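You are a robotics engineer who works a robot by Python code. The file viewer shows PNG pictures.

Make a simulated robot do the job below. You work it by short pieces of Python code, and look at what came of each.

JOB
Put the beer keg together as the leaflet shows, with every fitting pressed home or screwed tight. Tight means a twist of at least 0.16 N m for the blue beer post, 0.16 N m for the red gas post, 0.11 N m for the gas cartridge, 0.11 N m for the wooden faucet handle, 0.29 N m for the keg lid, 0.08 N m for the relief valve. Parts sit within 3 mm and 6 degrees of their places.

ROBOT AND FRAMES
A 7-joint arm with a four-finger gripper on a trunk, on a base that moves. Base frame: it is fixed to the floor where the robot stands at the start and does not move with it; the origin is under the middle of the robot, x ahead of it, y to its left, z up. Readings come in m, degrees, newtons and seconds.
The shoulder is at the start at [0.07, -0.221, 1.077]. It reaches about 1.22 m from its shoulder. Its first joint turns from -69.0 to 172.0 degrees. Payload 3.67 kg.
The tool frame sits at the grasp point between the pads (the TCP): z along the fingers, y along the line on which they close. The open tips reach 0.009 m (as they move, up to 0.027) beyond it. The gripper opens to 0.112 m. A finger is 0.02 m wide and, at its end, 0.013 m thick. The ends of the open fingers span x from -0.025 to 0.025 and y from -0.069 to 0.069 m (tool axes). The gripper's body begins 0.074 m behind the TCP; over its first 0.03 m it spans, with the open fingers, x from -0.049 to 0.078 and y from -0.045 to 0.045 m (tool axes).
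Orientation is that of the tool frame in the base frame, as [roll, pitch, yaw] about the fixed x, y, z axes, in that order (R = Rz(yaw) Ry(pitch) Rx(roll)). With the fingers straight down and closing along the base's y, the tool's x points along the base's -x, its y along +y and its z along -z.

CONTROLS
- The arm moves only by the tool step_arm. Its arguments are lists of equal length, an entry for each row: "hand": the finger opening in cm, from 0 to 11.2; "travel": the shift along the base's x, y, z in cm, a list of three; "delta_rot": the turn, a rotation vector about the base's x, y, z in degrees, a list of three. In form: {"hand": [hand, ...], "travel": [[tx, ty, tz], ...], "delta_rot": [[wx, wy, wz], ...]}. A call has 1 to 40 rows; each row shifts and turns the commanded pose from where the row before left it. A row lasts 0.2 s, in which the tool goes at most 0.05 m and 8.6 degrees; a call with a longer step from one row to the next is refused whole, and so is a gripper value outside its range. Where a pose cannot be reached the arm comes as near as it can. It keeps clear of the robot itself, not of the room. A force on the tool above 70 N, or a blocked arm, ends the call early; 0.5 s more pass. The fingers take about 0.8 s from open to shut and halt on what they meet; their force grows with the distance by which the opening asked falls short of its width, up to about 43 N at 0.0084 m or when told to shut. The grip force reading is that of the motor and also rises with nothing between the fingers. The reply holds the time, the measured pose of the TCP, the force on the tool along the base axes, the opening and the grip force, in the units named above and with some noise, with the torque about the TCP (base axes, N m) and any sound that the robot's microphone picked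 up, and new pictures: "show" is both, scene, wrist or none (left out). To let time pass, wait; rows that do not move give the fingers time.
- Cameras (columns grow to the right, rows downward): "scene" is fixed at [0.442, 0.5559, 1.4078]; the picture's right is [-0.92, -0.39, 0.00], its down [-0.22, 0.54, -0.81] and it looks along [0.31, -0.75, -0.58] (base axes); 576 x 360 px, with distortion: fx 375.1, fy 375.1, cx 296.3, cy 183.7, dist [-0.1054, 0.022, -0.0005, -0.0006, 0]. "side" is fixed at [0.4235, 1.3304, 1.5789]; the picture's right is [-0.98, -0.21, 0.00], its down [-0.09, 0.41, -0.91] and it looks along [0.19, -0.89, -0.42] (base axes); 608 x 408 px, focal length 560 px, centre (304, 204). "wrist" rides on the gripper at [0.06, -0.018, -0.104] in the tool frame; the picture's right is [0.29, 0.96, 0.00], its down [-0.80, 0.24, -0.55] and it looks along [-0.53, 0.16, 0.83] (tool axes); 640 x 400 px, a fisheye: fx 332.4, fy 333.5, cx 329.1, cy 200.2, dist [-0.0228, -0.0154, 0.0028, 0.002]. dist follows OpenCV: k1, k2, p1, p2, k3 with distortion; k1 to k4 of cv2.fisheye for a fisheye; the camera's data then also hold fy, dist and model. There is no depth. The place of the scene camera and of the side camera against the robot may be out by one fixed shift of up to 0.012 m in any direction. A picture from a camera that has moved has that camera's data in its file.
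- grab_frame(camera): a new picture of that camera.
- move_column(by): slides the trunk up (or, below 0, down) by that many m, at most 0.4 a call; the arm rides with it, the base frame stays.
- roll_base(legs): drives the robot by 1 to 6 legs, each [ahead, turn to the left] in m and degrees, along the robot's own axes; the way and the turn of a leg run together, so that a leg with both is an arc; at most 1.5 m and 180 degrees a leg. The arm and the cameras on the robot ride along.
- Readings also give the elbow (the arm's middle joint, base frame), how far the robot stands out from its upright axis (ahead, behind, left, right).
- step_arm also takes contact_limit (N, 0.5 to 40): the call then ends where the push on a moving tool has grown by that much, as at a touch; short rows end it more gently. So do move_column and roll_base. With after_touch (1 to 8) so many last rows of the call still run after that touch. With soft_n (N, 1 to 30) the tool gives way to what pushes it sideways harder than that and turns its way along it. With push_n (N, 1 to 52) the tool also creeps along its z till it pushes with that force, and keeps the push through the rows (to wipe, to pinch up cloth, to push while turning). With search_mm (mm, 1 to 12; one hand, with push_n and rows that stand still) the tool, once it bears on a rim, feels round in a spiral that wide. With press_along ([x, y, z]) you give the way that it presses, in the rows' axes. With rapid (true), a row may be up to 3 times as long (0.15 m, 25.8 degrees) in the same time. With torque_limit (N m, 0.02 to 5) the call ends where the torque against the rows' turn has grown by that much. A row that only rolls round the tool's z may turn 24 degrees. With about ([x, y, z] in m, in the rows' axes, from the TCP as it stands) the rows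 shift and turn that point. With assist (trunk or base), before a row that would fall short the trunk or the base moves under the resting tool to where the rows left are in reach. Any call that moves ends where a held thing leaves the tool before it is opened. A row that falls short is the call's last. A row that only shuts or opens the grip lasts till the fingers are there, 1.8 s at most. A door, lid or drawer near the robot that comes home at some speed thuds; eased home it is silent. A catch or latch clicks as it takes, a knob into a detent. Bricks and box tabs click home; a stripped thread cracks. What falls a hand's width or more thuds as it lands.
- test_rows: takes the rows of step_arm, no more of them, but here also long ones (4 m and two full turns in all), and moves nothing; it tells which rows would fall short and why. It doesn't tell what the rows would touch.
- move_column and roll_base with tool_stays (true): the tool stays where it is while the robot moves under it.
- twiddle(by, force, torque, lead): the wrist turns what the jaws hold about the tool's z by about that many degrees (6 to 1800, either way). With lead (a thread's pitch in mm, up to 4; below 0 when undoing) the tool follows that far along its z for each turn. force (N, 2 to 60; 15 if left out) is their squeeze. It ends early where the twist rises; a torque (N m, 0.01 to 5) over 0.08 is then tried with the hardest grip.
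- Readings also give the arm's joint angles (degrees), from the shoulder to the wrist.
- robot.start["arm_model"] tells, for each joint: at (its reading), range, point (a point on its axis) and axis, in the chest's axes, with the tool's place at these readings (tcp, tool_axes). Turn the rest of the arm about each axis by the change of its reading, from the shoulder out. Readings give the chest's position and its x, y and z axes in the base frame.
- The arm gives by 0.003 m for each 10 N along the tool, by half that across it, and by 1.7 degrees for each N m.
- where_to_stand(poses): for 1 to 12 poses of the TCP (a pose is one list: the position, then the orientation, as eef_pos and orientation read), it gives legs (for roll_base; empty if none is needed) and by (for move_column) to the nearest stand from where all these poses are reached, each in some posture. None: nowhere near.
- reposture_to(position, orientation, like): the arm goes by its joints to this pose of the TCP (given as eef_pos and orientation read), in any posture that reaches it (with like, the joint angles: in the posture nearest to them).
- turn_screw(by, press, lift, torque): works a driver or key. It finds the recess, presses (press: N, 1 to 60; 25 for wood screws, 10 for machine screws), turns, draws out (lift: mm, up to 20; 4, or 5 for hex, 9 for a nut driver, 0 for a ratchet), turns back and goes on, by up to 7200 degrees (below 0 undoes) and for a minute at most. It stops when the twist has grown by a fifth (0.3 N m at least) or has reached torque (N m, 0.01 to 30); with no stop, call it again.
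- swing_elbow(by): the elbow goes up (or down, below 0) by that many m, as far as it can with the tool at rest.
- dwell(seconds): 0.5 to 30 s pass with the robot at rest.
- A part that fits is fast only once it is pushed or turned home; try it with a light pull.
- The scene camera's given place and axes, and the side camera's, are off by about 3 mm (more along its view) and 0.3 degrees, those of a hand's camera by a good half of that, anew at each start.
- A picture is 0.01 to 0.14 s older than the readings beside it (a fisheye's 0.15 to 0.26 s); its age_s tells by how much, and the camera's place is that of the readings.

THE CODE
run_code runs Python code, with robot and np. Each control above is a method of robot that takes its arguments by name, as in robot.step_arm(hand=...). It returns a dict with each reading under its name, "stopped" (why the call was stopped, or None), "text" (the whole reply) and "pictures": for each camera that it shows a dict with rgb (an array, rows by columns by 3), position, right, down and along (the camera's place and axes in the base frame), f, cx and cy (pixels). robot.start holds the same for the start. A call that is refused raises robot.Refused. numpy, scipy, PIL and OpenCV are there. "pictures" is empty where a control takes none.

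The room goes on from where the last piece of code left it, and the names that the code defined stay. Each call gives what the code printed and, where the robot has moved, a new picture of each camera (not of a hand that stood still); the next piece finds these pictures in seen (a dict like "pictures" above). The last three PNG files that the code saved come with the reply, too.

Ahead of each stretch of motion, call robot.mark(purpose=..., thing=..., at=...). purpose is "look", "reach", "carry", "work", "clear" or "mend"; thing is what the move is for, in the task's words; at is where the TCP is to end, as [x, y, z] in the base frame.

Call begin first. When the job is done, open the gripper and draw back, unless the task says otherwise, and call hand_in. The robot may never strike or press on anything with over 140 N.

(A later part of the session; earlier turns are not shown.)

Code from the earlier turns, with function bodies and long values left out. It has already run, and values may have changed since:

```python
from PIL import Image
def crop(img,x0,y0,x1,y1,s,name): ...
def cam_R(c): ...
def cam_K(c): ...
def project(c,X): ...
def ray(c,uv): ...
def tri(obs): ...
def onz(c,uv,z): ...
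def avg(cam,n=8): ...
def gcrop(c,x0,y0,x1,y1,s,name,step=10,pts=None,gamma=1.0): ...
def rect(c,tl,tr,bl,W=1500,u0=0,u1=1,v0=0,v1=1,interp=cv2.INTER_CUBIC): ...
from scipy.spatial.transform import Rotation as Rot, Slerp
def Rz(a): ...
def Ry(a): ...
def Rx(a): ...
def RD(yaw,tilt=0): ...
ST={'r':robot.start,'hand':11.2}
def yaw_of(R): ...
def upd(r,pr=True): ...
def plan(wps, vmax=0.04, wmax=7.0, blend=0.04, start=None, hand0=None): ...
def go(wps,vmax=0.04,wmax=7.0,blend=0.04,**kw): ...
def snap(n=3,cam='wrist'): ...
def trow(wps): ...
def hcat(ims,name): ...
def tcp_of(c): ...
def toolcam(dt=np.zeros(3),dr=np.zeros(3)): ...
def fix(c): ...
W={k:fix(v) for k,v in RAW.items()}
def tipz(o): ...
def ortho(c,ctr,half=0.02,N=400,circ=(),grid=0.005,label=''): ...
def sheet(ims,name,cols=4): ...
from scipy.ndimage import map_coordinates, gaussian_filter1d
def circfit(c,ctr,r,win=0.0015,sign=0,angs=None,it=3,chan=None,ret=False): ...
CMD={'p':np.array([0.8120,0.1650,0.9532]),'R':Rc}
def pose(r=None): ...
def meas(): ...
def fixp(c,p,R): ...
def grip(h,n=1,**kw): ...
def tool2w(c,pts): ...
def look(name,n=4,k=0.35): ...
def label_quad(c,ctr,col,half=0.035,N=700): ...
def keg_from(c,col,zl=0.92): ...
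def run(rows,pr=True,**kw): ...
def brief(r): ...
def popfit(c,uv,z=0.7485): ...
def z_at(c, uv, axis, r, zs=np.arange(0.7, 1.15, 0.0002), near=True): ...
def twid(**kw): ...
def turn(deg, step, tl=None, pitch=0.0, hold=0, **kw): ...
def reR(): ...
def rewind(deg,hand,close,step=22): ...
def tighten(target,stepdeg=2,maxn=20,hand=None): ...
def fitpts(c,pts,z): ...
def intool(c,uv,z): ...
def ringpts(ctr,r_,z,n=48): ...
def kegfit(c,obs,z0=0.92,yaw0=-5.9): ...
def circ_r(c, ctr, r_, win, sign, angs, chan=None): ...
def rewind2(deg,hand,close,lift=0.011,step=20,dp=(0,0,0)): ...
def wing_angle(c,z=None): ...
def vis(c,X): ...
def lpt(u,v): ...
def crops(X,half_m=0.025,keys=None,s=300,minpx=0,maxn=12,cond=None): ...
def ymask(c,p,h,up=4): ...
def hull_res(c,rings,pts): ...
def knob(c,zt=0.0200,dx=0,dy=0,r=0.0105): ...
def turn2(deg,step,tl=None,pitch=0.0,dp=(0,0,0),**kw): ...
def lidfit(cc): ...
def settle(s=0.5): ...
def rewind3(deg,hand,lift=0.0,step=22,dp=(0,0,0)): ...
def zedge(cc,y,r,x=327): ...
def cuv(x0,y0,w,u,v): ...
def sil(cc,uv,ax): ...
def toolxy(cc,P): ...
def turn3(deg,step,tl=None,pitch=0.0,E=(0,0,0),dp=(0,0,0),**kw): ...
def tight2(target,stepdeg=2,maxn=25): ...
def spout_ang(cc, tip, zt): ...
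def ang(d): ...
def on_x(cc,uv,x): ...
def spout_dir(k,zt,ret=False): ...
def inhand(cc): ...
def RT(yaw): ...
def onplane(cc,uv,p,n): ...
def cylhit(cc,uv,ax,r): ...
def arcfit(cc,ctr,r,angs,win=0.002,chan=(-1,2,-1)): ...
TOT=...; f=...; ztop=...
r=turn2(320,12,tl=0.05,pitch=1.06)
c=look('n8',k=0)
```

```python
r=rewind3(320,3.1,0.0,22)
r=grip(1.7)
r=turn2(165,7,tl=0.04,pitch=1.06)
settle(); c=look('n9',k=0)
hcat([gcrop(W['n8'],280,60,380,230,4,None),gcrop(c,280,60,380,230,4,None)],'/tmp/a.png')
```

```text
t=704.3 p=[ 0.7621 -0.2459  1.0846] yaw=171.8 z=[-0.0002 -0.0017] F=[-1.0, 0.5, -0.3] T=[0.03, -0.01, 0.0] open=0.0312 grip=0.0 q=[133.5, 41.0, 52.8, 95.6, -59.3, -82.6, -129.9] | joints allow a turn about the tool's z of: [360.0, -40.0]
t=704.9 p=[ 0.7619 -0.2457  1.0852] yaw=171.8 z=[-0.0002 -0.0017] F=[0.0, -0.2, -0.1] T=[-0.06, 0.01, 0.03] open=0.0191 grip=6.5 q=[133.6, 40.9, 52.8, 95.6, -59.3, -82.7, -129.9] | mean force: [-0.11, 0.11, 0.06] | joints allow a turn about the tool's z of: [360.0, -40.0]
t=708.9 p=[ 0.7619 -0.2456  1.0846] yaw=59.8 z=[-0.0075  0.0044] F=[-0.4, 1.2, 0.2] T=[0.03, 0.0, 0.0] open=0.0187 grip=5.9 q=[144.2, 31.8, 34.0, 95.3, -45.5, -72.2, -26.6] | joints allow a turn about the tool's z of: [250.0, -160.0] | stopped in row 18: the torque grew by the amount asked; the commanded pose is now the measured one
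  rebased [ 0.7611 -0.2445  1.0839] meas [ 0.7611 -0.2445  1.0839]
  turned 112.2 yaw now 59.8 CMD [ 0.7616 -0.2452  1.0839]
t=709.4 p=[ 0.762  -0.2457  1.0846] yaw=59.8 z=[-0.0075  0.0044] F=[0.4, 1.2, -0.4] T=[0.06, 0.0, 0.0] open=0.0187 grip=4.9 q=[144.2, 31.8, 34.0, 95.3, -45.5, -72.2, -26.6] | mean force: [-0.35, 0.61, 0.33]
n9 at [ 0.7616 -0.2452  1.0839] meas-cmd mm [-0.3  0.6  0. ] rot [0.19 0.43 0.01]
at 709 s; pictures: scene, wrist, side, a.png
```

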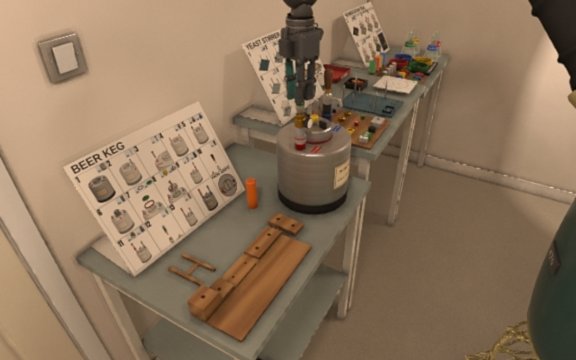

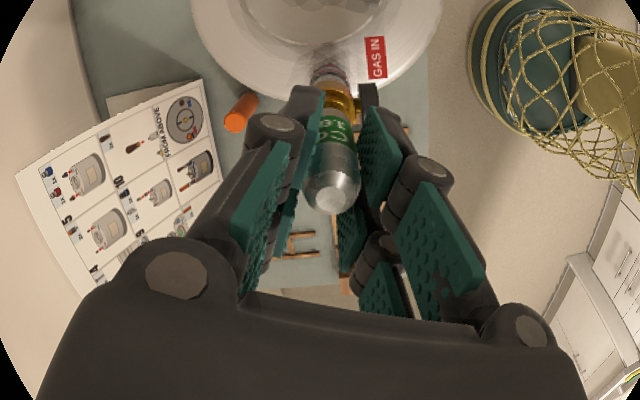

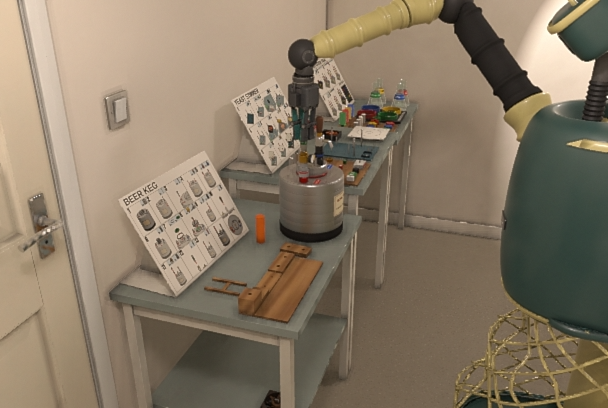

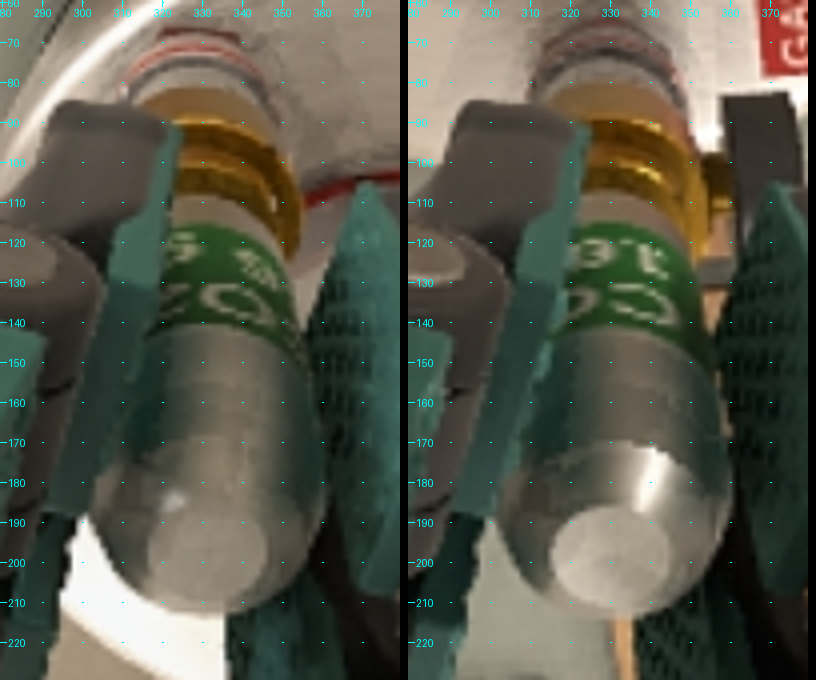

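```python
c=W['n9']
for dz in (0.009,0.010,0.011):
    f=arcfit(c,np.r_[c['P'][:2],c['P'][2]+dz],0.005,np.arange(0,360,10),win=0.001,chan=None); print('top',f,toolxy(c,f[0]))
print(keg_from(c,'r'))
CMD['R']=Rot.from_matrix(np.array([pose(ST['r'])[1],meas()[1]])).mean().as_matrix(); print(CMD)
r=grip(2.9)
r=go([((0.7616,-0.2452,1.128),RD(22),None)],vmax=0.012)
r=grip(1.0)
settle(); c=look('n10',k=0.2)
print(keg_from(c,'r'))
for z in (1.093,1.094,1.095):
    f=arcfit(c,np.r_[c['P'][:2],z],0.005,np.arange(0,360,10),win=0.001,chan=None); print('top',f,toolxy(c,f[0]))
gcrop(c,280,50,390,180,6,'/tmp/a.png')
```

```text
top (array([ 0.7617, -0.2441,  1.0929]), 0.13535034401201268, 36) [-1.06  0.44 -9.  ]
top (array([ 0.7616, -0.2447,  1.0939]), 0.09868934749686538, 36) [ -0.45   0.25 -10.  ]
top (array([ 0.7615, -0.2454,  1.0949]), 0.07499951361581272, 36) [  0.17   0.07 -11.  ]
 label r [ 0.72   -0.2553  0.92  ] -6.13 [15.86 35.51] 0.062 -> stud [ 0.7613 -0.2452  0.9325]
[ 0.7613 -0.2452  0.9325]
{'p': array([ 0.7616, -0.2452,  1.0839]), 'R': array([[-0.5032, -0.8641, -0.0076],
       [-0.8642,  0.5032,  0.0039],
       [ 0.0005,  0.0085, -1.    ]])}
t=710.2 p=[ 0.7618 -0.2452  1.0839] yaw=59.8 z=[-0.0075  0.0044] F=[-0.5, -0.6, 0.2] T=[0.0, 0.0, 0.02] open=0.0284 grip=0.0 q=[144.2, 31.8, 34.0, 95.2, -45.4, -72.2, -26.7] | mean force: [-0.04, 0.11, -0.06] | joints allow a turn about the tool's z of: [250.0, -160.0]
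t=712.1 p=[ 0.7625 -0.2464  1.1285] yaw=22.3 z=[-0.0026 -0.0029] F=[-0.4, -1.5, -0.4] T=[0.0, 0.01, -0.01] open=0.0284 grip=0.1 q=[149.4, 26.5, 27.6, 92.9, -37.4, -71.9, 5.2] | joints allow a turn about the tool's z of: [210.0, -190.0]
t=712.8 p=[ 0.7623 -0.2455  1.1278] yaw=22.3 z=[-0.0026 -0.0029] F=[-0.2, -0.2, -0.4] T=[0.02, 0.01, -0.03] open=0.0089 grip=0.0 q=[149.5, 26.5, 27.6, 92.8, -37.4, -72.0, 5.2] | mean force: [-0.16, -0.14, 0.14] | joints allow a turn about the tool's z of: [210.0, -190.0]
t=713.3 p=[ 0.7623 -0.2456  1.1277] yaw=22.3 z=[-0.0026 -0.0029] F=[-0.9, 0.6, 1.0] T=[-0.03, 0.02, -0.02] open=0.0089 grip=0.0 q=[149.5, 26.5, 27.6, 92.8, -37.4, -72.0, 5.1] | mean force: [0.14, -0.13, 0.13]
n10 at [ 0.7616 -0.2452  1.1279] meas-cmd mm [-0.1 -0.  -0.5] rot [-0.09  0.15  0.24]
 label r [ 0.7187 -0.2543  0.92  ] -6.01 [16.05 35.87] 0.053 -> stud [ 0.76   -0.2442  0.9325]
[ 0.76   -0.2442  0.9325]
top (array([ 0.7612, -0.2443,  1.093 ]), 0.2310111419473438, 36) [-0.02  1.02 34.91]
top (array([ 0.7609, -0.2446,  1.094 ]), 0.22062096528323089, 36) [ 0.38  0.81 33.91]
top (array([ 0.7624, -0.244 ,  1.095 ]), 0.4038608577291245, 36) [-1.27  0.85 32.9 ]
at 713 s; pictures: scene, wrist, side, a.png
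```

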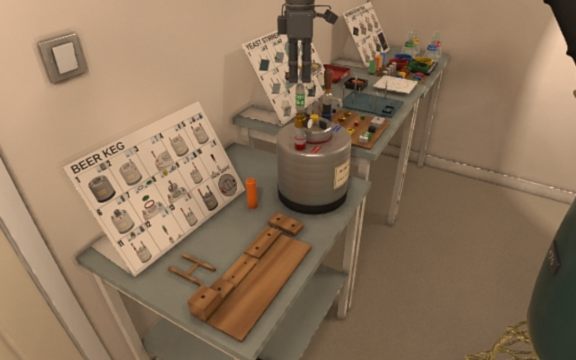

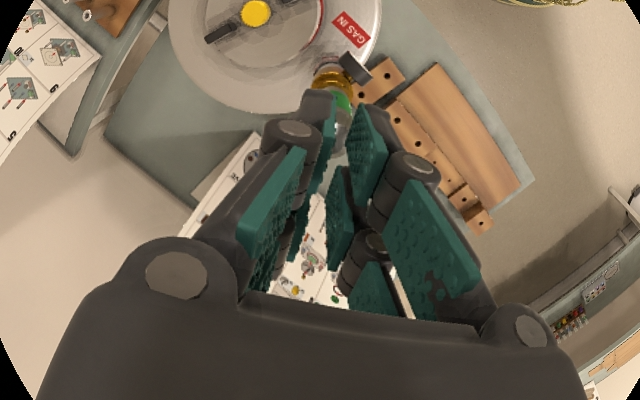

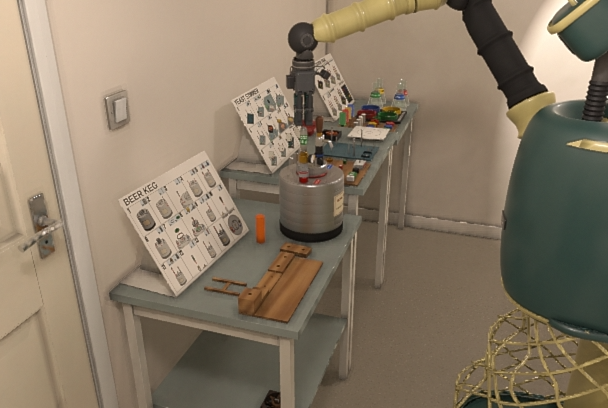

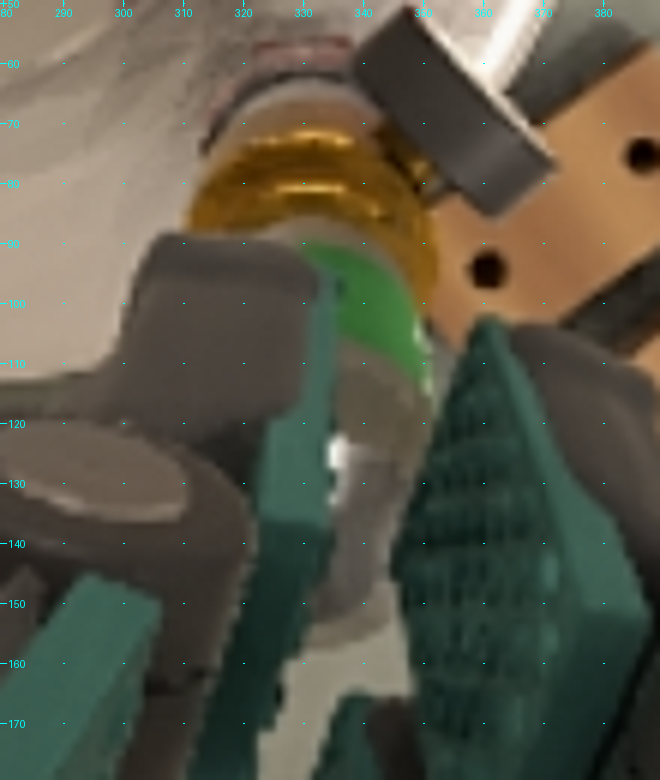

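```python
c=W['n10']
for zz,rr in ((1.0175,0.0112),(1.009,0.0145)):
    f=arcfit(c,(0.7612,-0.2446,zz),rr,np.arange(150,270,4),win=0.0012,chan=None); print(zz,f,toolxy(c,f[0]))
f=arcfit(c,(0.7612,-0.2446,1.0945-0.0522),0.011,np.arange(130,215,4),win=0.0012); print(f,toolxy(c,f[0]))
ims=[ortho(c,(0.7616,-0.2452,zz),0.02,400,circ=(rr,),label=str(zz)) for zz,rr in ((1.009,0.0145),(1.0175,0.0112),(1.0423,0.011),(1.0945,0.005))]
sheet(ims,'/tmp/a.png',cols=2)
```

```text
1.0175 (array([ 0.7611, -0.2444,  1.0175]), 0.2899841193600965, 30) [  0.03   0.93 110.41]
1.009 (array([ 0.7601, -0.2447,  1.009 ]), 0.2180702877674452, 30) [  0.99   1.03 118.91]
(array([ 0.7603, -0.2446,  1.0423]), 0.04082554035728884, 22) [ 0.85  1.03 85.61]
at 713 s; pictures: a.png
```

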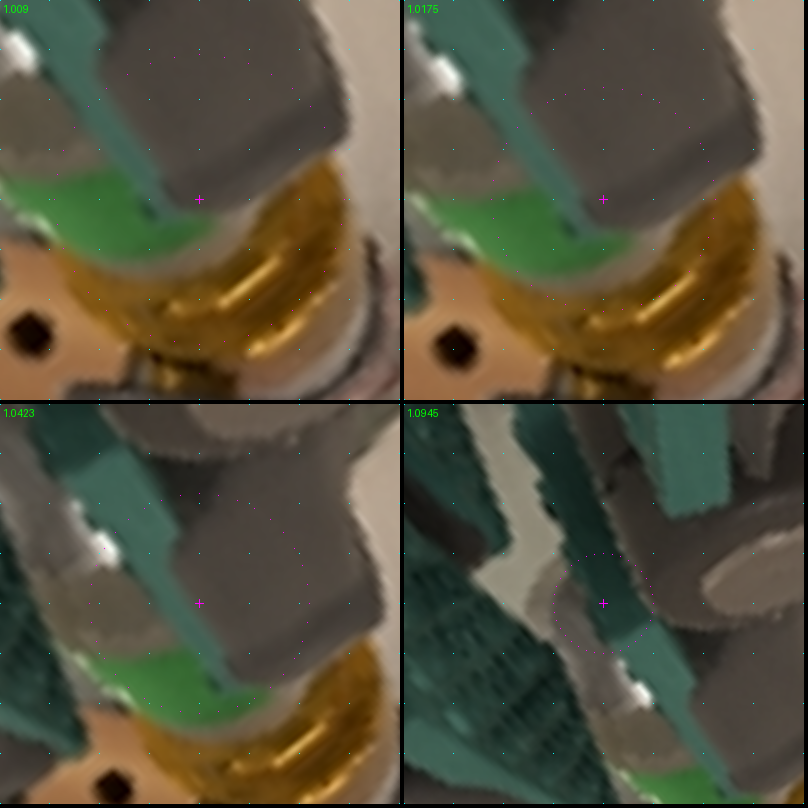

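```python
r=go([((0.7608,-0.2443,1.1255),RD(22),None),((0.7608,-0.2443,1.112),RD(22),None)],vmax=0.003,blend=0.001,contact_limit=5)
zc=CMD['p'][2]
def push(dz,dxy=(0,0),n=3):
    h=ST['hand']; t=[dxy[0]/10/n,dxy[1]/10/n,-dz/10/n]
    return run({'hand':[h]*(n+3),'travel':[t]*n+[[0,0,0]]*3,'delta_rot':[[0,0,0]]*(n+3)})
if r['stopped']:
    r=push(8)
    print(r['text'])
```

```text
t=715.1 p=[ 0.7607 -0.2455  1.1201] yaw=22.3 z=[-0.001  -0.0023] F=[-0.3, 0.1, 1.7] T=[0.0, -0.02, 0.01] open=0.0089 grip=0.1 q=[149.3, 26.5, 27.2, 93.6, -37.5, -71.0, 5.3] | joints allow a turn about the tool's z of: [210.0, -190.0] | stopped in row 6: the force on the tool changed by as much as was asked; the commanded pose now lies on the row's line, as far along as the tool got
  rebased [ 0.7608 -0.2443  1.1192] meas [ 0.7606 -0.2456  1.1192]
t=716.4 p=[ 0.7606 -0.2438  1.1189] yaw=22.2 z=[ 0.0039 -0.0003] F=[-0.3, -0.4, 17.6] T=[0.0, 0.03, -0.03] open=0.0094 grip=0.0 q=[149.2, 26.4, 27.1, 93.7, -37.5, -70.6, 5.4] | mean force: [-0.18, 0.05, 17.42] | joints allow a turn about the tool's z of: [210.0, -190.0]
time: 716.4
eef_pos: [0.7606, -0.2438, 1.1189]
orientation: [-179.9, 0.2, -157.8]
wrist_force: [-0.3, -0.4, 17.6]
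mean force: [-0.18, 0.05, 17.42]
torque: [0.0, 0.03, -0.03]
opening: 0.0094
grip_force: 0.0
joint angles: [149.2, 26.4, 27.1, 93.7, -37.5, -70.6, 5.4]
elbow: [0.3401, -0.4373, 1.4679]
joints allow a turn about the tool's z of: [210.0, -190.0]
trunk travel left (down, up): [-0.529, 0.311]
robot x, y, heading: [0.0045, -0.0016, -0.0]
stands out: [0.821, 0.28, 0.3, 0.531]
chest position: [-0.0013, 0.0004, 1.08]
chest axes: [[1.0, 0.0, 0.0009], [0.0, 1.0, 0.0], [-0.0009, 0.0, 1.0]]
at 716 s; pictures: scene, wrist, side
```

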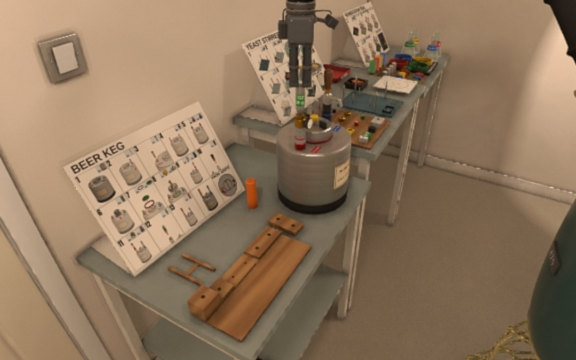

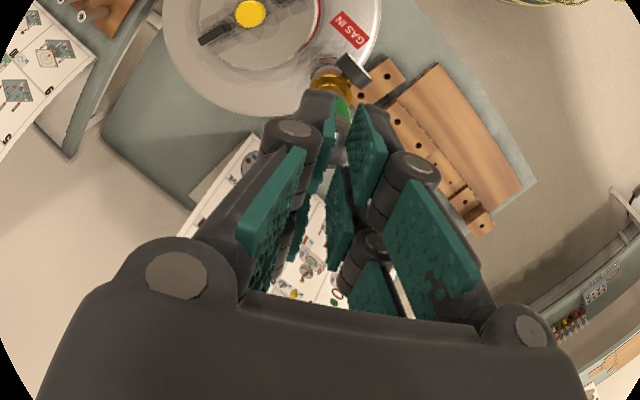

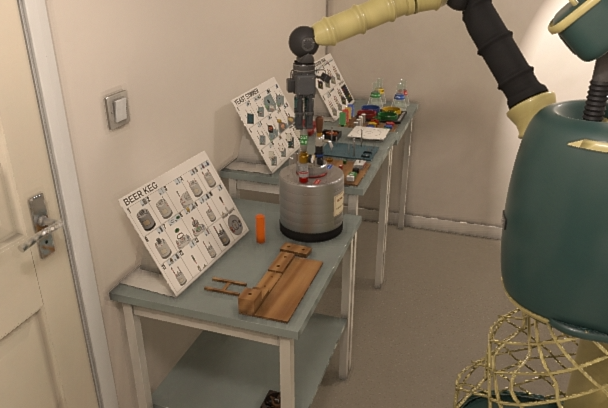

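```python
r=push(12,n=4)
c0=look('n11',k=0)
if not r['stopped'] and 'heard' not in r['text'] and np.hypot(*r['wrist_force'][:2])<6:
    r=turn2(36,1.5,tl=0.145)
    print(r['text'])
    settle(); c=look('n12',k=0)
    hcat([gcrop(W['n11'],280,50,390,180,5,None),gcrop(c,280,50,390,180,5,None)],'/tmp/a.png')
```

```text
t=717.9 p=[ 0.759  -0.2428  1.1176] yaw=22.1 z=[ 0.0078 -0.0006] F=[0.2, 0.9, 39.2] T=[0.08, 0.04, 0.02] open=0.0095 grip=0.3 q=[149.2, 26.3, 27.0, 93.8, -37.5, -70.1, 5.4] | mean force: [-0.49, 0.11, 39.4] | joints allow a turn about the tool's z of: [210.0, -190.0]
n11 at [ 0.7608 -0.2443  1.0992] meas-cmd mm [-2.   2.  17.9] rot [ 0.01 -0.46  0.13]
t=723.9 p=[ 0.763  -0.2449  1.1195] yaw=4.0 z=[0.019  0.0031] F=[-0.3, 0.4, 4.3] T=[-0.03, 0.0, 0.02] open=0.0093 grip=0.4 q=[151.0, 23.4, 23.0, 93.9, -33.4, -67.6, 20.5] | joints allow a turn about the tool's z of: [190.0, -210.0] | stopped in row 14: the torque grew by the amount asked; the commanded pose is now the measured one
  rebased [ 0.7626 -0.2443  1.1185] meas [ 0.7626 -0.2443  1.1185]
  turned 18.0 yaw now 4.0 CMD [ 0.7608 -0.2443  1.1185]
time: 723.9
eef_pos: [0.763, -0.2449, 1.1195]
orientation: [179.9, 1.1, -176.0]
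wrist_force: [-0.3, 0.4, 4.3]
torque: [-0.03, 0.0, 0.02]
opening: 0.0093
grip_force: 0.4
joint angles: [151.0, 23.4, 23.0, 93.9, -33.4, -67.6, 20.5]
elbow: [0.3327, -0.4157, 1.4854]
joints allow a turn about the tool's z of: [190.0, -210.0]
trunk travel left (down, up): [-0.529, 0.311]
robot x, y, heading: [0.0045, -0.0016, -0.0]
stands out: [0.82, 0.28, 0.3, 0.506]
chest position: [-0.0009, -0.0021, 1.0807]
chest axes: [[1.0, 0.0, 0.0006], [0.0, 1.0, 0.0003], [-0.0006, -0.0003, 1.0]]
stopped in row 14: the torque grew by the amount asked; the commanded pose is now the measured one
t=724.5 p=[ 0.7633 -0.2449  1.1194] yaw=3.9 z=[0.0157 0.0011] F=[-0.5, -0.2, 6.3] T=[-0.02, -0.02, 0.0] open=0.0093 grip=0.5 q=[151.0, 23.3, 22.9, 93.9, -33.4, -67.6, 20.5] | mean force: [-0.03, 0.22, 6.48]
n12 at [ 0.7608 -0.2443  1.1185] meas-cmd mm [ 2.  -0.2 -0.1] rot [ 0.17 -0.91 -0.06]
at 725 s; pictures: scene, wrist, side, a.png
```

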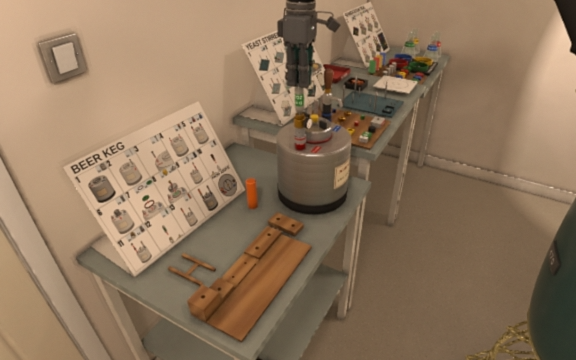

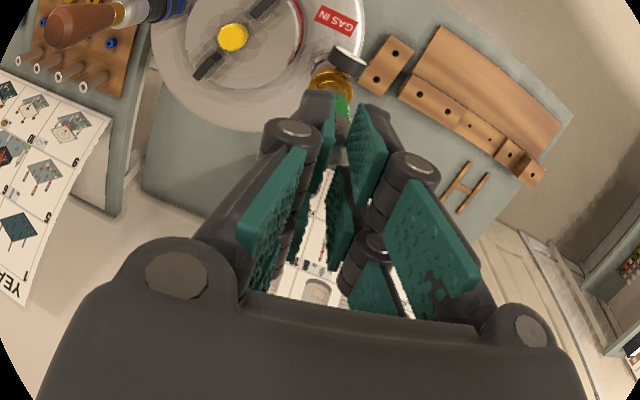

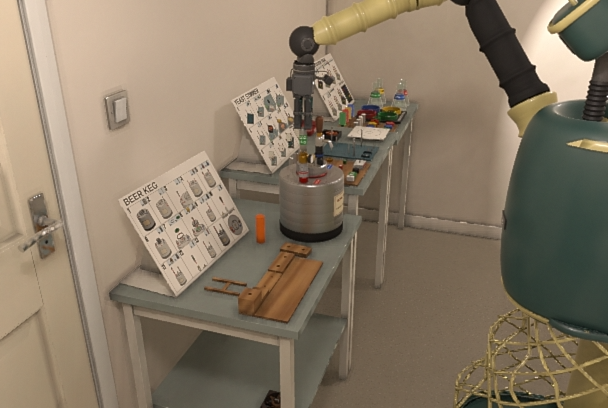

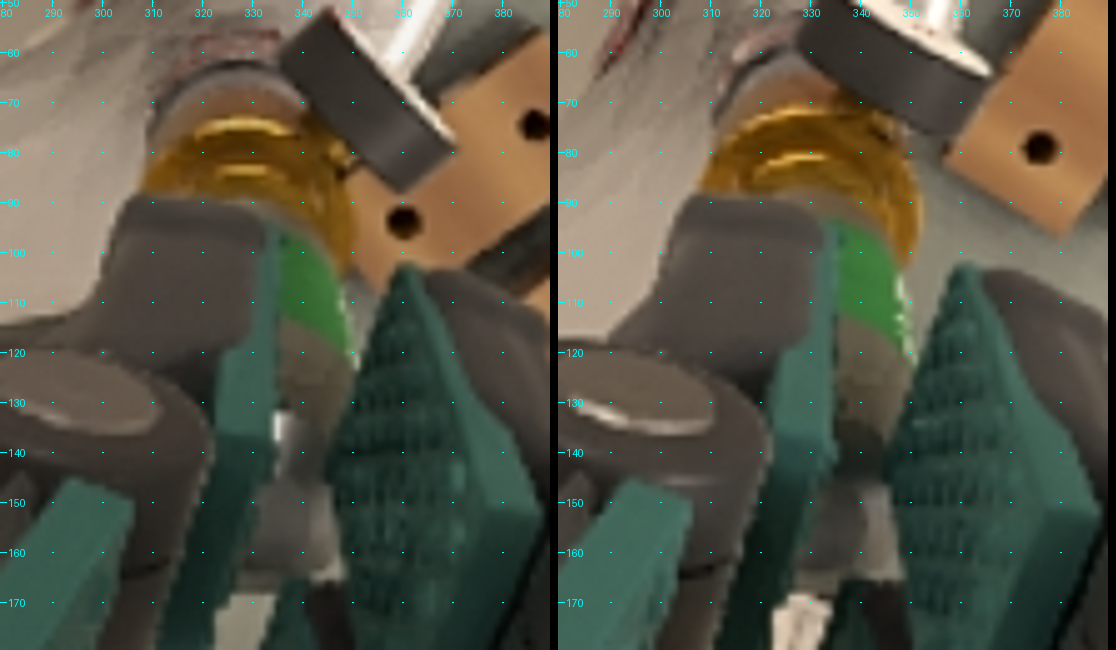

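```python
obs=[]
for k in ['h1','h3','h5','m1','n1','n9','q5','r5','l10','s3']:
    cc=W[k]; f=circfit(cc,(0.892,-0.200,0.809),0.0125,0.003); print(k,f)
ims=[ortho(W[k],(0.892,-0.200,0.809),0.022,300,circ=(0.0123,0.0142),label=k) for k in ['h1','h3','h5','m1','n1','n9','q5','l10']]
sheet(ims,'/tmp/a.png')
sheet([ortho(W[k],(0.761,-0.2446,1.005),0.04,400,circ=(0.0145,),label=k) for k in ['n1','n11','n12']],'/tmp/b.png')
m=meas(); CMD['p']=np.r_[m[0][:2]*0.7+CMD['p'][:2]*0.3,CMD['p'][2]]; CMD['R']=m[1]; print(CMD)
p=CMD['p']
wps=[((p[0],p[1],1.135),RD(4),None),((0.892,-0.200,1.11),RD(-45),4.2),((0.892,-0.200,0.98),RD(-60),4.2),((0.892,-0.200,0.85),RD(-60),4.2)]
rows=plan(wps,0.04,7.0,0.03)
P=p+np.cumsum(np.array(rows['travel'])/100,0); print(np.c_[P,np.cumsum(np.array(rows['delta_rot'])[:,2]),rows['hand']].round(3))
t=robot.test_rows(**rows); print(t['text'][:600])
```

```text
h1 (array([ 0.8905, -0.1974,  0.809 ]), np.float64(0.014069310603725523), 0.15378013656130918, 72)
h3 (array([ 0.8938, -0.1986,  0.809 ]), np.float64(0.012310599247351575), 0.4205508676840587, 71)
h5 (array([ 0.8905, -0.1994,  0.809 ]), np.float64(0.014294965439059027), 0.19047046125758235, 66)
m1 (array([ 0.8914, -0.199 ,  0.809 ]), np.float64(0.012205597481761013), 0.3882219217051525, 67)
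n1 (array([ 0.8909, -0.198 ,  0.809 ]), np.float64(0.01405622402810366), 0.46265504965213067, 72)
n9 (array([ 0.8926, -0.1989,  0.809 ]), np.float64(0.014036815231165505), 0.36409563803396683, 72)
q5 (array([ 0.8909, -0.2005,  0.809 ]), np.float64(0.013193309173757694), 1.3354448835177346, 65)
r5 (array([ 0.8928, -0.1998,  0.809 ]), np.float64(0.012939862193754245), 1.584268676159701, 72)
l10 (array([ 0.8922, -0.1979,  0.809 ]), np.float64(0.01417741531565211), 0.1590586693732375, 71)
s3 (array([ 0.8904, -0.2005,  0.809 ]), np.float64(0.009735912375096268), 0.8047052841977289, 69)
{'p': array([ 0.7622, -0.2444,  1.1185]), 'R': array([[-0.9975, -0.0684,  0.016 ],
       [-0.0684,  0.9977,  0.0029],
       [-0.0161,  0.0018, -0.9999]])}
[[  0.763  -0.244   1.132   0.071   1.   ]
 [  0.777  -0.239   1.132  -5.437   1.36 ]
 [  0.795  -0.233   1.129 -12.153   1.799]
 [  0.812  -0.227   1.125 -18.869   2.237]
 [  0.83   -0.221   1.122 -25.585   2.676]
 [  0.848  -0.215   1.118 -32.301   3.114]
 [  0.866  -0.209   1.115 -39.017   3.553]
 [  0.883  -0.203   1.111 -45.733   3.992]
 [  0.892  -0.2     1.089 -51.248   4.2  ]
 [  0.892  -0.2     1.051 -55.676   4.2  ]
 [  0.892  -0.2     1.013 -60.104   4.2  ]
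 [  0.892  -0.2     0.975 -63.924   4.2  ]
 [  0.892  -0.2     0.936 -63.924   4.2  ]
 [  0.892  -0.2     0.898 -63.924   4.2  ]
 [  0.892  -0.2     0.865 -63.924   4.2  ]
 [  0.892  -0.2     0.85  -63.924   4.2  ]]
every row is in reach
at 725 s; pictures: scene, wrist, side, a.png, b.png
```

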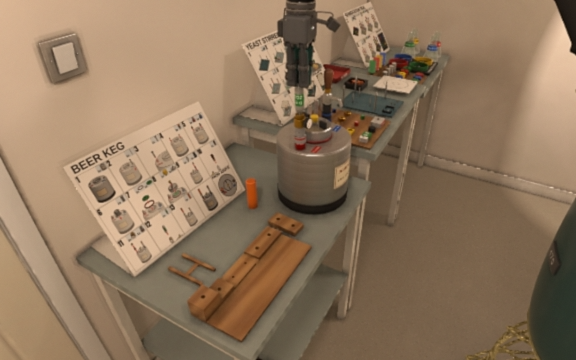

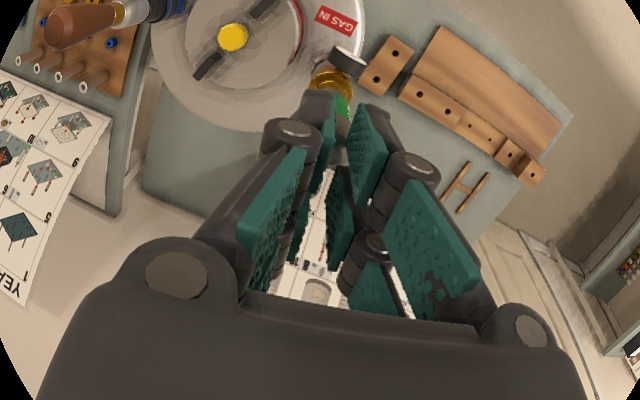

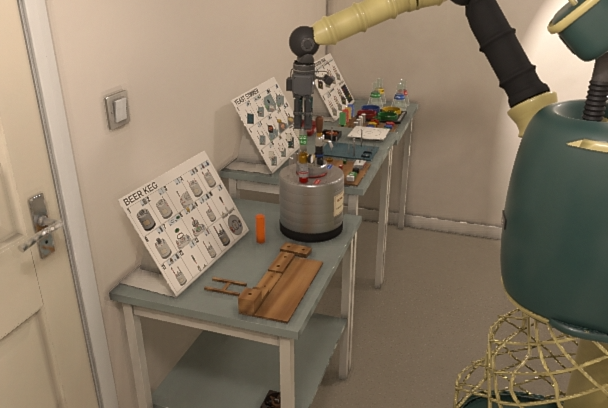

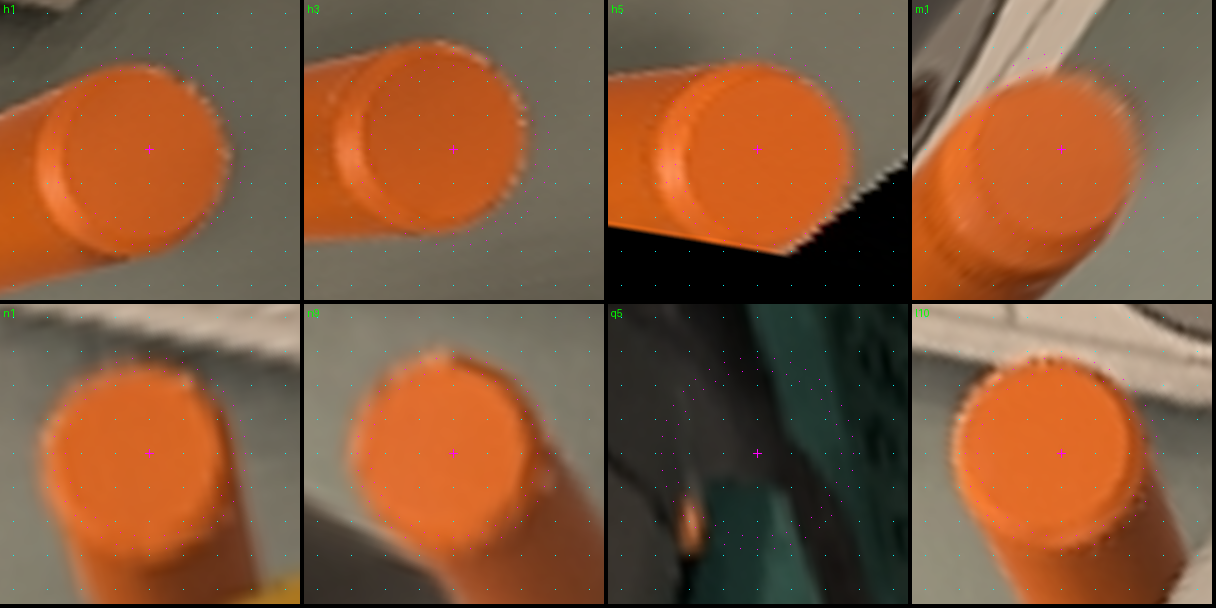

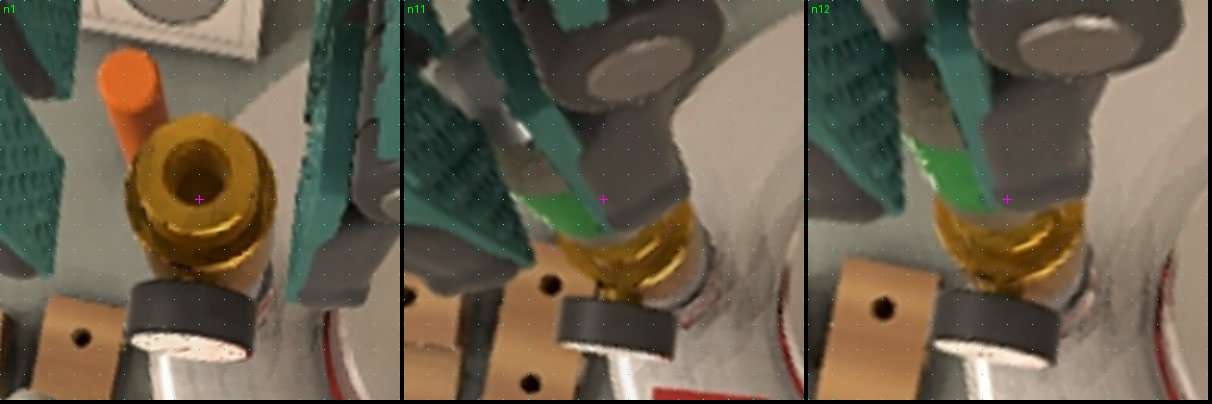

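```python
robot.mark(purpose="clear",thing="gas cartridge",at=[0.762,-0.2444,1.135])
p=CMD['p']
r=go([((p[0],p[1],1.128),RD(4),None),((p[0],p[1],1.137),RD(0),3.0)],vmax=0.008,blend=0.002)
settle(); c=look('n13')
print(keg_from(c,'r'))
sheet([ortho(W[k],(0.7395,-0.2425,1.009),0.022,550,label=k) for k in ['n1','n11','n12','n13']],'/tmp/b.png',cols=2)
```

```text
t=725.8 p=[ 0.7625 -0.2437  1.1346] yaw=0.3 z=[-0.0017 -0.0035] F=[0.2, -1.2, -0.9] T=[-0.01, -0.01, 0.0] open=0.0295 grip=0.2 q=[151.6, 22.2, 22.3, 92.3, -31.5, -69.9, 22.7] | joints allow a turn about the tool's z of: [180.0, -220.0]
t=726.3 p=[ 0.7622 -0.2435  1.1347] yaw=0.3 z=[-0.0017 -0.0035] F=[0.8, 0.2, 0.1] T=[0.04, 0.03, -0.01] open=0.0295 grip=0.0 q=[151.6, 22.2, 22.3, 92.3, -31.6, -69.9, 22.7] | mean force: [0.02, 0.06, -0.08]
n13 at [ 0.7623 -0.2442  1.1361] meas-cmd mm [ 0.2  0.7 -2.5] rot [-0.16  0.16  0.26]
 label r [ 0.7187 -0.2542  0.92  ] -6.27 [16.15 36.21] 0.055 -> stud [ 0.76   -0.244   0.9325]
[ 0.76   -0.244   0.9325]
at 726 s; pictures: scene, wrist, side, b.png
```

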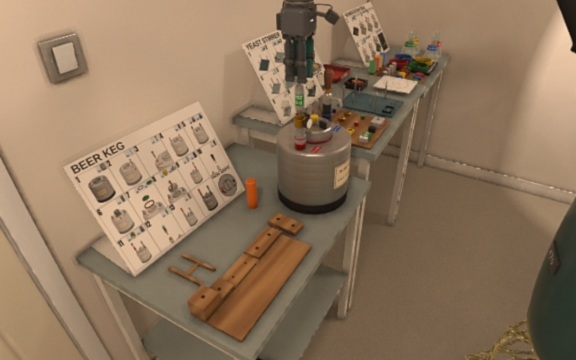

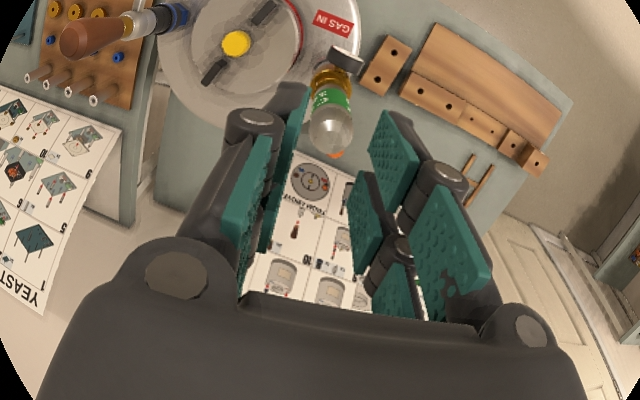

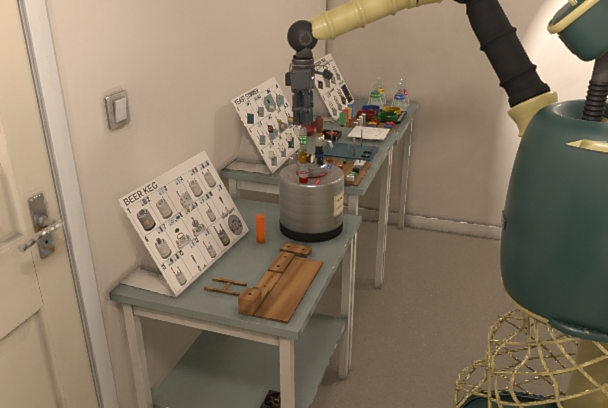

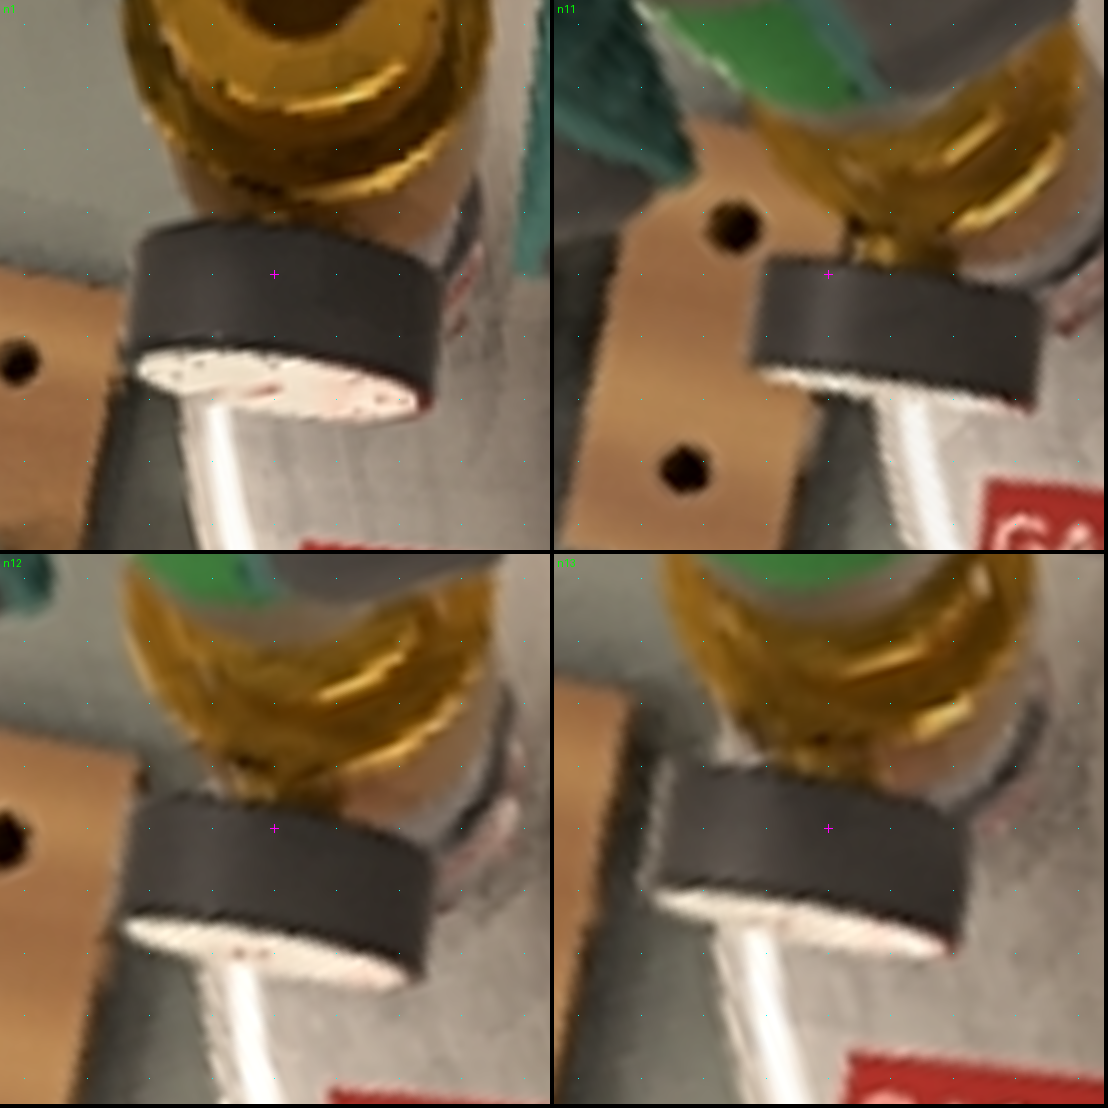

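```python
def gauge_fit(cc,ax0,z0=0.998):
    img=cc['rgb'].astype(float).mean(2)
    # white dial blob
    d=np.radians(172); C=np.r_[np.array(ax0)+0.0278*np.array([np.cos(d),np.sin(d)]),z0]
    # resample on the horizontal plane through the dial's centre, then take the blob's main axis
    N=400; half=0.02; t=np.linspace(half,-half,N); xx,yy=np.meshgrid(t,t,indexing='ij')
    Pn=np.c_[C[0]+xx.ravel(),C[1]+yy.ravel(),np.full(N*N,z0)]; p=project(cc,Pn)
    v=map_coordinates(img,[p[:,1],p[:,0]],order=3).reshape(N,N)
    return C,v,xx,yy
def rim_fit(cc,ax0,yaw0=172,z0=0.998):
    img=cc['rgb'].astype(float).mean(2)
    def pts(q,A,dist,r):
        d=np.radians(q[2]); f=np.array([np.cos(d),np.sin(d),0]); s=np.array([-np.sin(d),np.cos(d),0])
        return np.r_[q[:2],z0]+dist*f+r*(np.outer(np.sin(A),s)+np.outer(np.cos(A),[0,0,1]))
    q=np.array([*ax0,yaw0],float); A=np.radians(np.arange(-60,61,4))
    for it in range(4):
        E=[]
        ds=np.linspace(-0.0025,0.0025,51)
        for dist,r,sg in ((0.0278,0.0125,1),):
            V=np.array([map_coordinates(img,project(cc,pts(q,A,dist+e,r)).T[::-1],order=3) for e in ds]).T
            g=sg*gaussian_filter1d(V,2,axis=1,order=1,mode='nearest'); e=ds[g.argmax(1)]
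        s=0.0125*np.sin(A); k=np.polyfit(s,e,1)
        d=np.radians(q[2]); q[:2]+=k[1]*np.array([np.cos(d),np.sin(d)]); q[2]-=np.degrees(k[0])
    return q,np.std(e-np.polyval(k,s))*1000
for k in ['m5','n1','n10','n11','n12','n13']:
    cc=W[k]
    f=arcfit(cc,(0.761,-0.2445,1.009 if k!='m5' else 1.009+0.0025),0.0145,np.arange(110,260,4),win=0.0015,chan=None)
    q,e=rim_fit(cc,f[0][:2],z0=0.998 if k!='m5' else 1.0005)
    print(k,f[0].round(4),q.round(4),round(e,3)); keg_from(cc,'r')
```

```text
m5 [ 0.7611 -0.2443  1.0115] [  0.7608  -0.2443 172.204 ] 0.144
 label r [ 0.7191 -0.2547  0.92  ] -5.95 [16.14 36.24] 0.043 -> stud [ 0.7604 -0.2445  0.9325]
n1 [ 0.7609 -0.2449  1.009 ] [  0.7604  -0.2449 172.5803] 0.094
 label r [ 0.7184 -0.2549  0.92  ] -6.04 [16.05 35.98] 0.057 -> stud [ 0.7598 -0.2447  0.9325]
n10 [ 0.76   -0.2446  1.009 ] [  0.7599  -0.2446 172.7576] 0.072
 label r [ 0.7187 -0.2543  0.92  ] -6.01 [16.05 35.87] 0.053 -> stud [ 0.76   -0.2442  0.9325]
n11 [ 0.7614 -0.2455  1.009 ] [  0.7592  -0.2452 173.2681] 0.562
 label r [ 0.7189 -0.2581  0.92  ] -6.01 [15.14 33.74] 0.046 -> stud [ 0.7603 -0.2479  0.9325]
n12 [ 0.7589 -0.2451  1.009 ] [  0.7586  -0.245  170.7763] 0.094
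 label r [ 0.7157 -0.2557  0.92  ] -5.82 [16.09 35.76] 0.057 -> stud [ 0.757  -0.2455  0.9325]
n13 [ 0.7607 -0.2435  1.009 ] [  0.7609  -0.2435 170.866 ] 0.102
 label r [ 0.7187 -0.2542  0.92  ] -6.27 [16.15 36.21] 0.055 -> stud [ 0.76   -0.244   0.9325]
at 726 s; pictures: none, as the robot has not moved
```

```python
robot.mark(purpose="reach",thing="orange sleeve",at=[0.8918,-0.1982,0.797])
wps=[((0.8918,-0.1982,1.12),RD(-42),4.2),((0.8918,-0.1982,0.98),RD(-60),4.2),((0.8918,-0.1982,0.85),RD(-60),4.2)]
r=go(wps,0.04,7.0,0.03)
settle(); c=look('z1')
for z in (0.807,0.809,0.811):
    f=arcfit(c,(0.8918,-0.1982,z),0.0123,np.arange(0,360,5),win=0.0012,chan=None); print(z,f,toolxy(c,f[0]))
hcat([gcrop(c,280,50,390,200,4,None),ortho(c,(0.8918,-0.1982,0.809),0.022,500,circ=(0.0123,0.0142))],'/tmp/a.png')
```

```text
t=729.6 p=[ 0.8893 -0.198   0.8491] yaw=-59.8 z=[-0.0018  0.003 ] F=[-0.4, 0.1, -0.3] T=[-0.01, -0.01, 0.0] open=0.0418 grip=0.0 q=[126.1, 6.3, 11.0, 78.5, -16.4, -49.6, 72.2] | joints allow a turn about the tool's z of: [130.0, -270.0]
t=730.1 p=[ 0.8894 -0.198   0.849 ] yaw=-59.8 z=[-0.0009  0.0015] F=[-0.3, 0.1, 0.0] T=[-0.02, 0.0, -0.03] open=0.0418 grip=0.0 q=[126.1, 6.3, 11.0, 78.5, -16.4, -49.6, 72.2] | mean force: [-0.03, 0.18, 0.32]
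z1 at [ 0.8911 -0.1981  0.8498] meas-cmd mm [-2.   0.3 -0.6] rot [0.15 0.11 0.13]
0.807 (array([ 0.8906, -0.1999,  0.807 ]), 0.4710347851243193, 72) [-1.36 -1.36 42.79]
0.809 (array([ 0.8935, -0.1988,  0.809 ]), 0.3723863372316356, 72) [-1.93  1.75 40.79]
0.811 (array([ 0.8928, -0.1982,  0.811 ]), 0.31059511647029986, 72) [-1.    1.44 38.79]
at 730 s; pictures: scene, wrist, side, a.png
```

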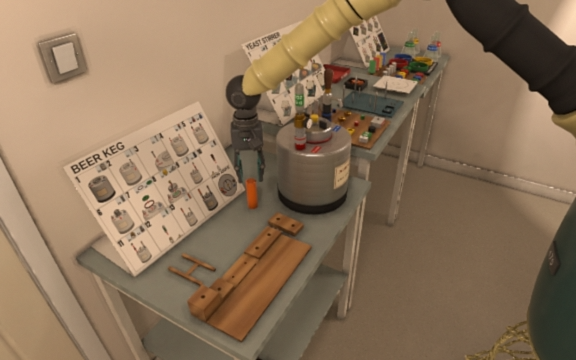

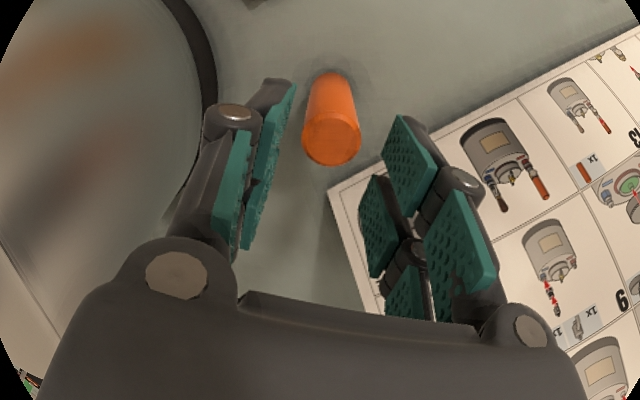

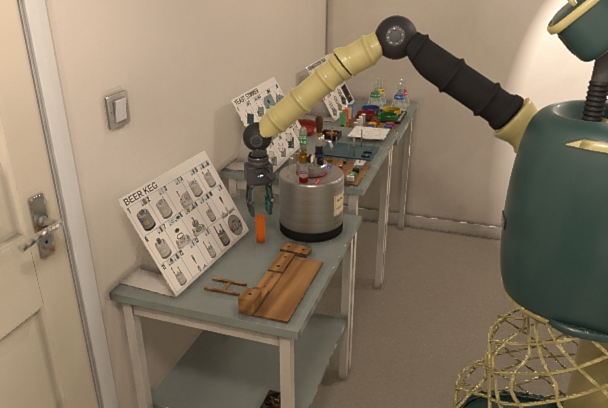

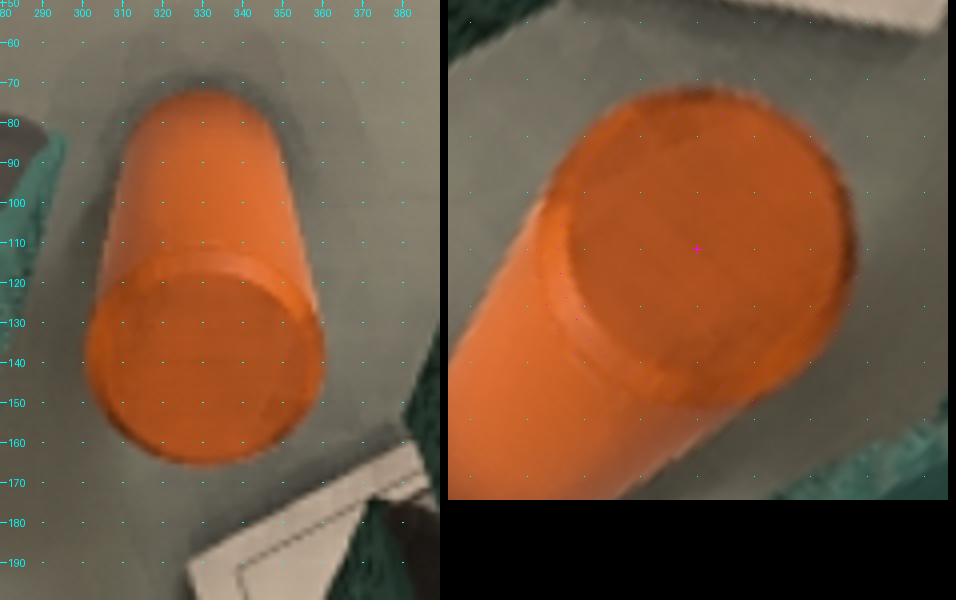

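```python
c=W['z1']
for z in (0.719,0.720,0.722):
    f=arcfit(c,(0.892,-0.1985,z),0.014,np.arange(55,200,4),win=0.002,chan=(2,-1,-1)); print(z,f,toolxy(c,f[0]))
for z in (0.807,0.809,0.811):
    f=circfit(c,(0.8929,-0.1988,z),0.012,0.0008); print(z,f,toolxy(c,f[0]))
for uv in [(301.3,140),(303.5,123),(309,95),(360.5,138),(357.5,122),(351,93)]: print(sil(c,np.array(uv),np.array([0.8922,-0.1984])))
im=Image.fromarray(c['rgb'][60:330,430:640]).rotate(180+-28,expand=True,resample=Image.BICUBIC); im=im.resize((im.width*3,im.height*3),Image.BICUBIC); im.save('/tmp/a.png')
```

```text
0.719 (array([ 0.8921, -0.198 ,  0.719 ]), 0.09074996223732562, 37) [ -0.68   0.93 130.79]
0.72 (array([ 0.892 , -0.1979,  0.72  ]), 0.09358409213098239, 37) [ -0.5    0.85 129.79]
0.722 (array([ 0.8916, -0.1977,  0.722 ]), 0.013123189806042712, 37) [ -0.15   0.69 127.79]
0.807 (array([ 0.8939, -0.1994,  0.807 ]), np.float64(0.012500434390433605), 0.16183720092001908, 60) [-2.62  1.82 42.79]
0.809 (array([ 0.8935, -0.1985,  0.809 ]), np.float64(0.012698315024441196), 0.2711729528376656, 60) [-1.58  1.89 40.79]
0.811 (array([ 0.8928, -0.1981,  0.811 ]), np.float64(0.01240371480917568), 0.29676557124897873, 60) [-0.92  1.5  38.79]
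(np.float64(0.815), np.float64(13.6))
(np.float64(0.7934), np.float64(14.1))
(np.float64(0.7398), np.float64(14.2))
(np.float64(0.814), np.float64(13.9))
(np.float64(0.7932), np.float64(14.2))
(np.float64(0.7365), np.float64(14.4))
at 730 s; pictures: a.png
```

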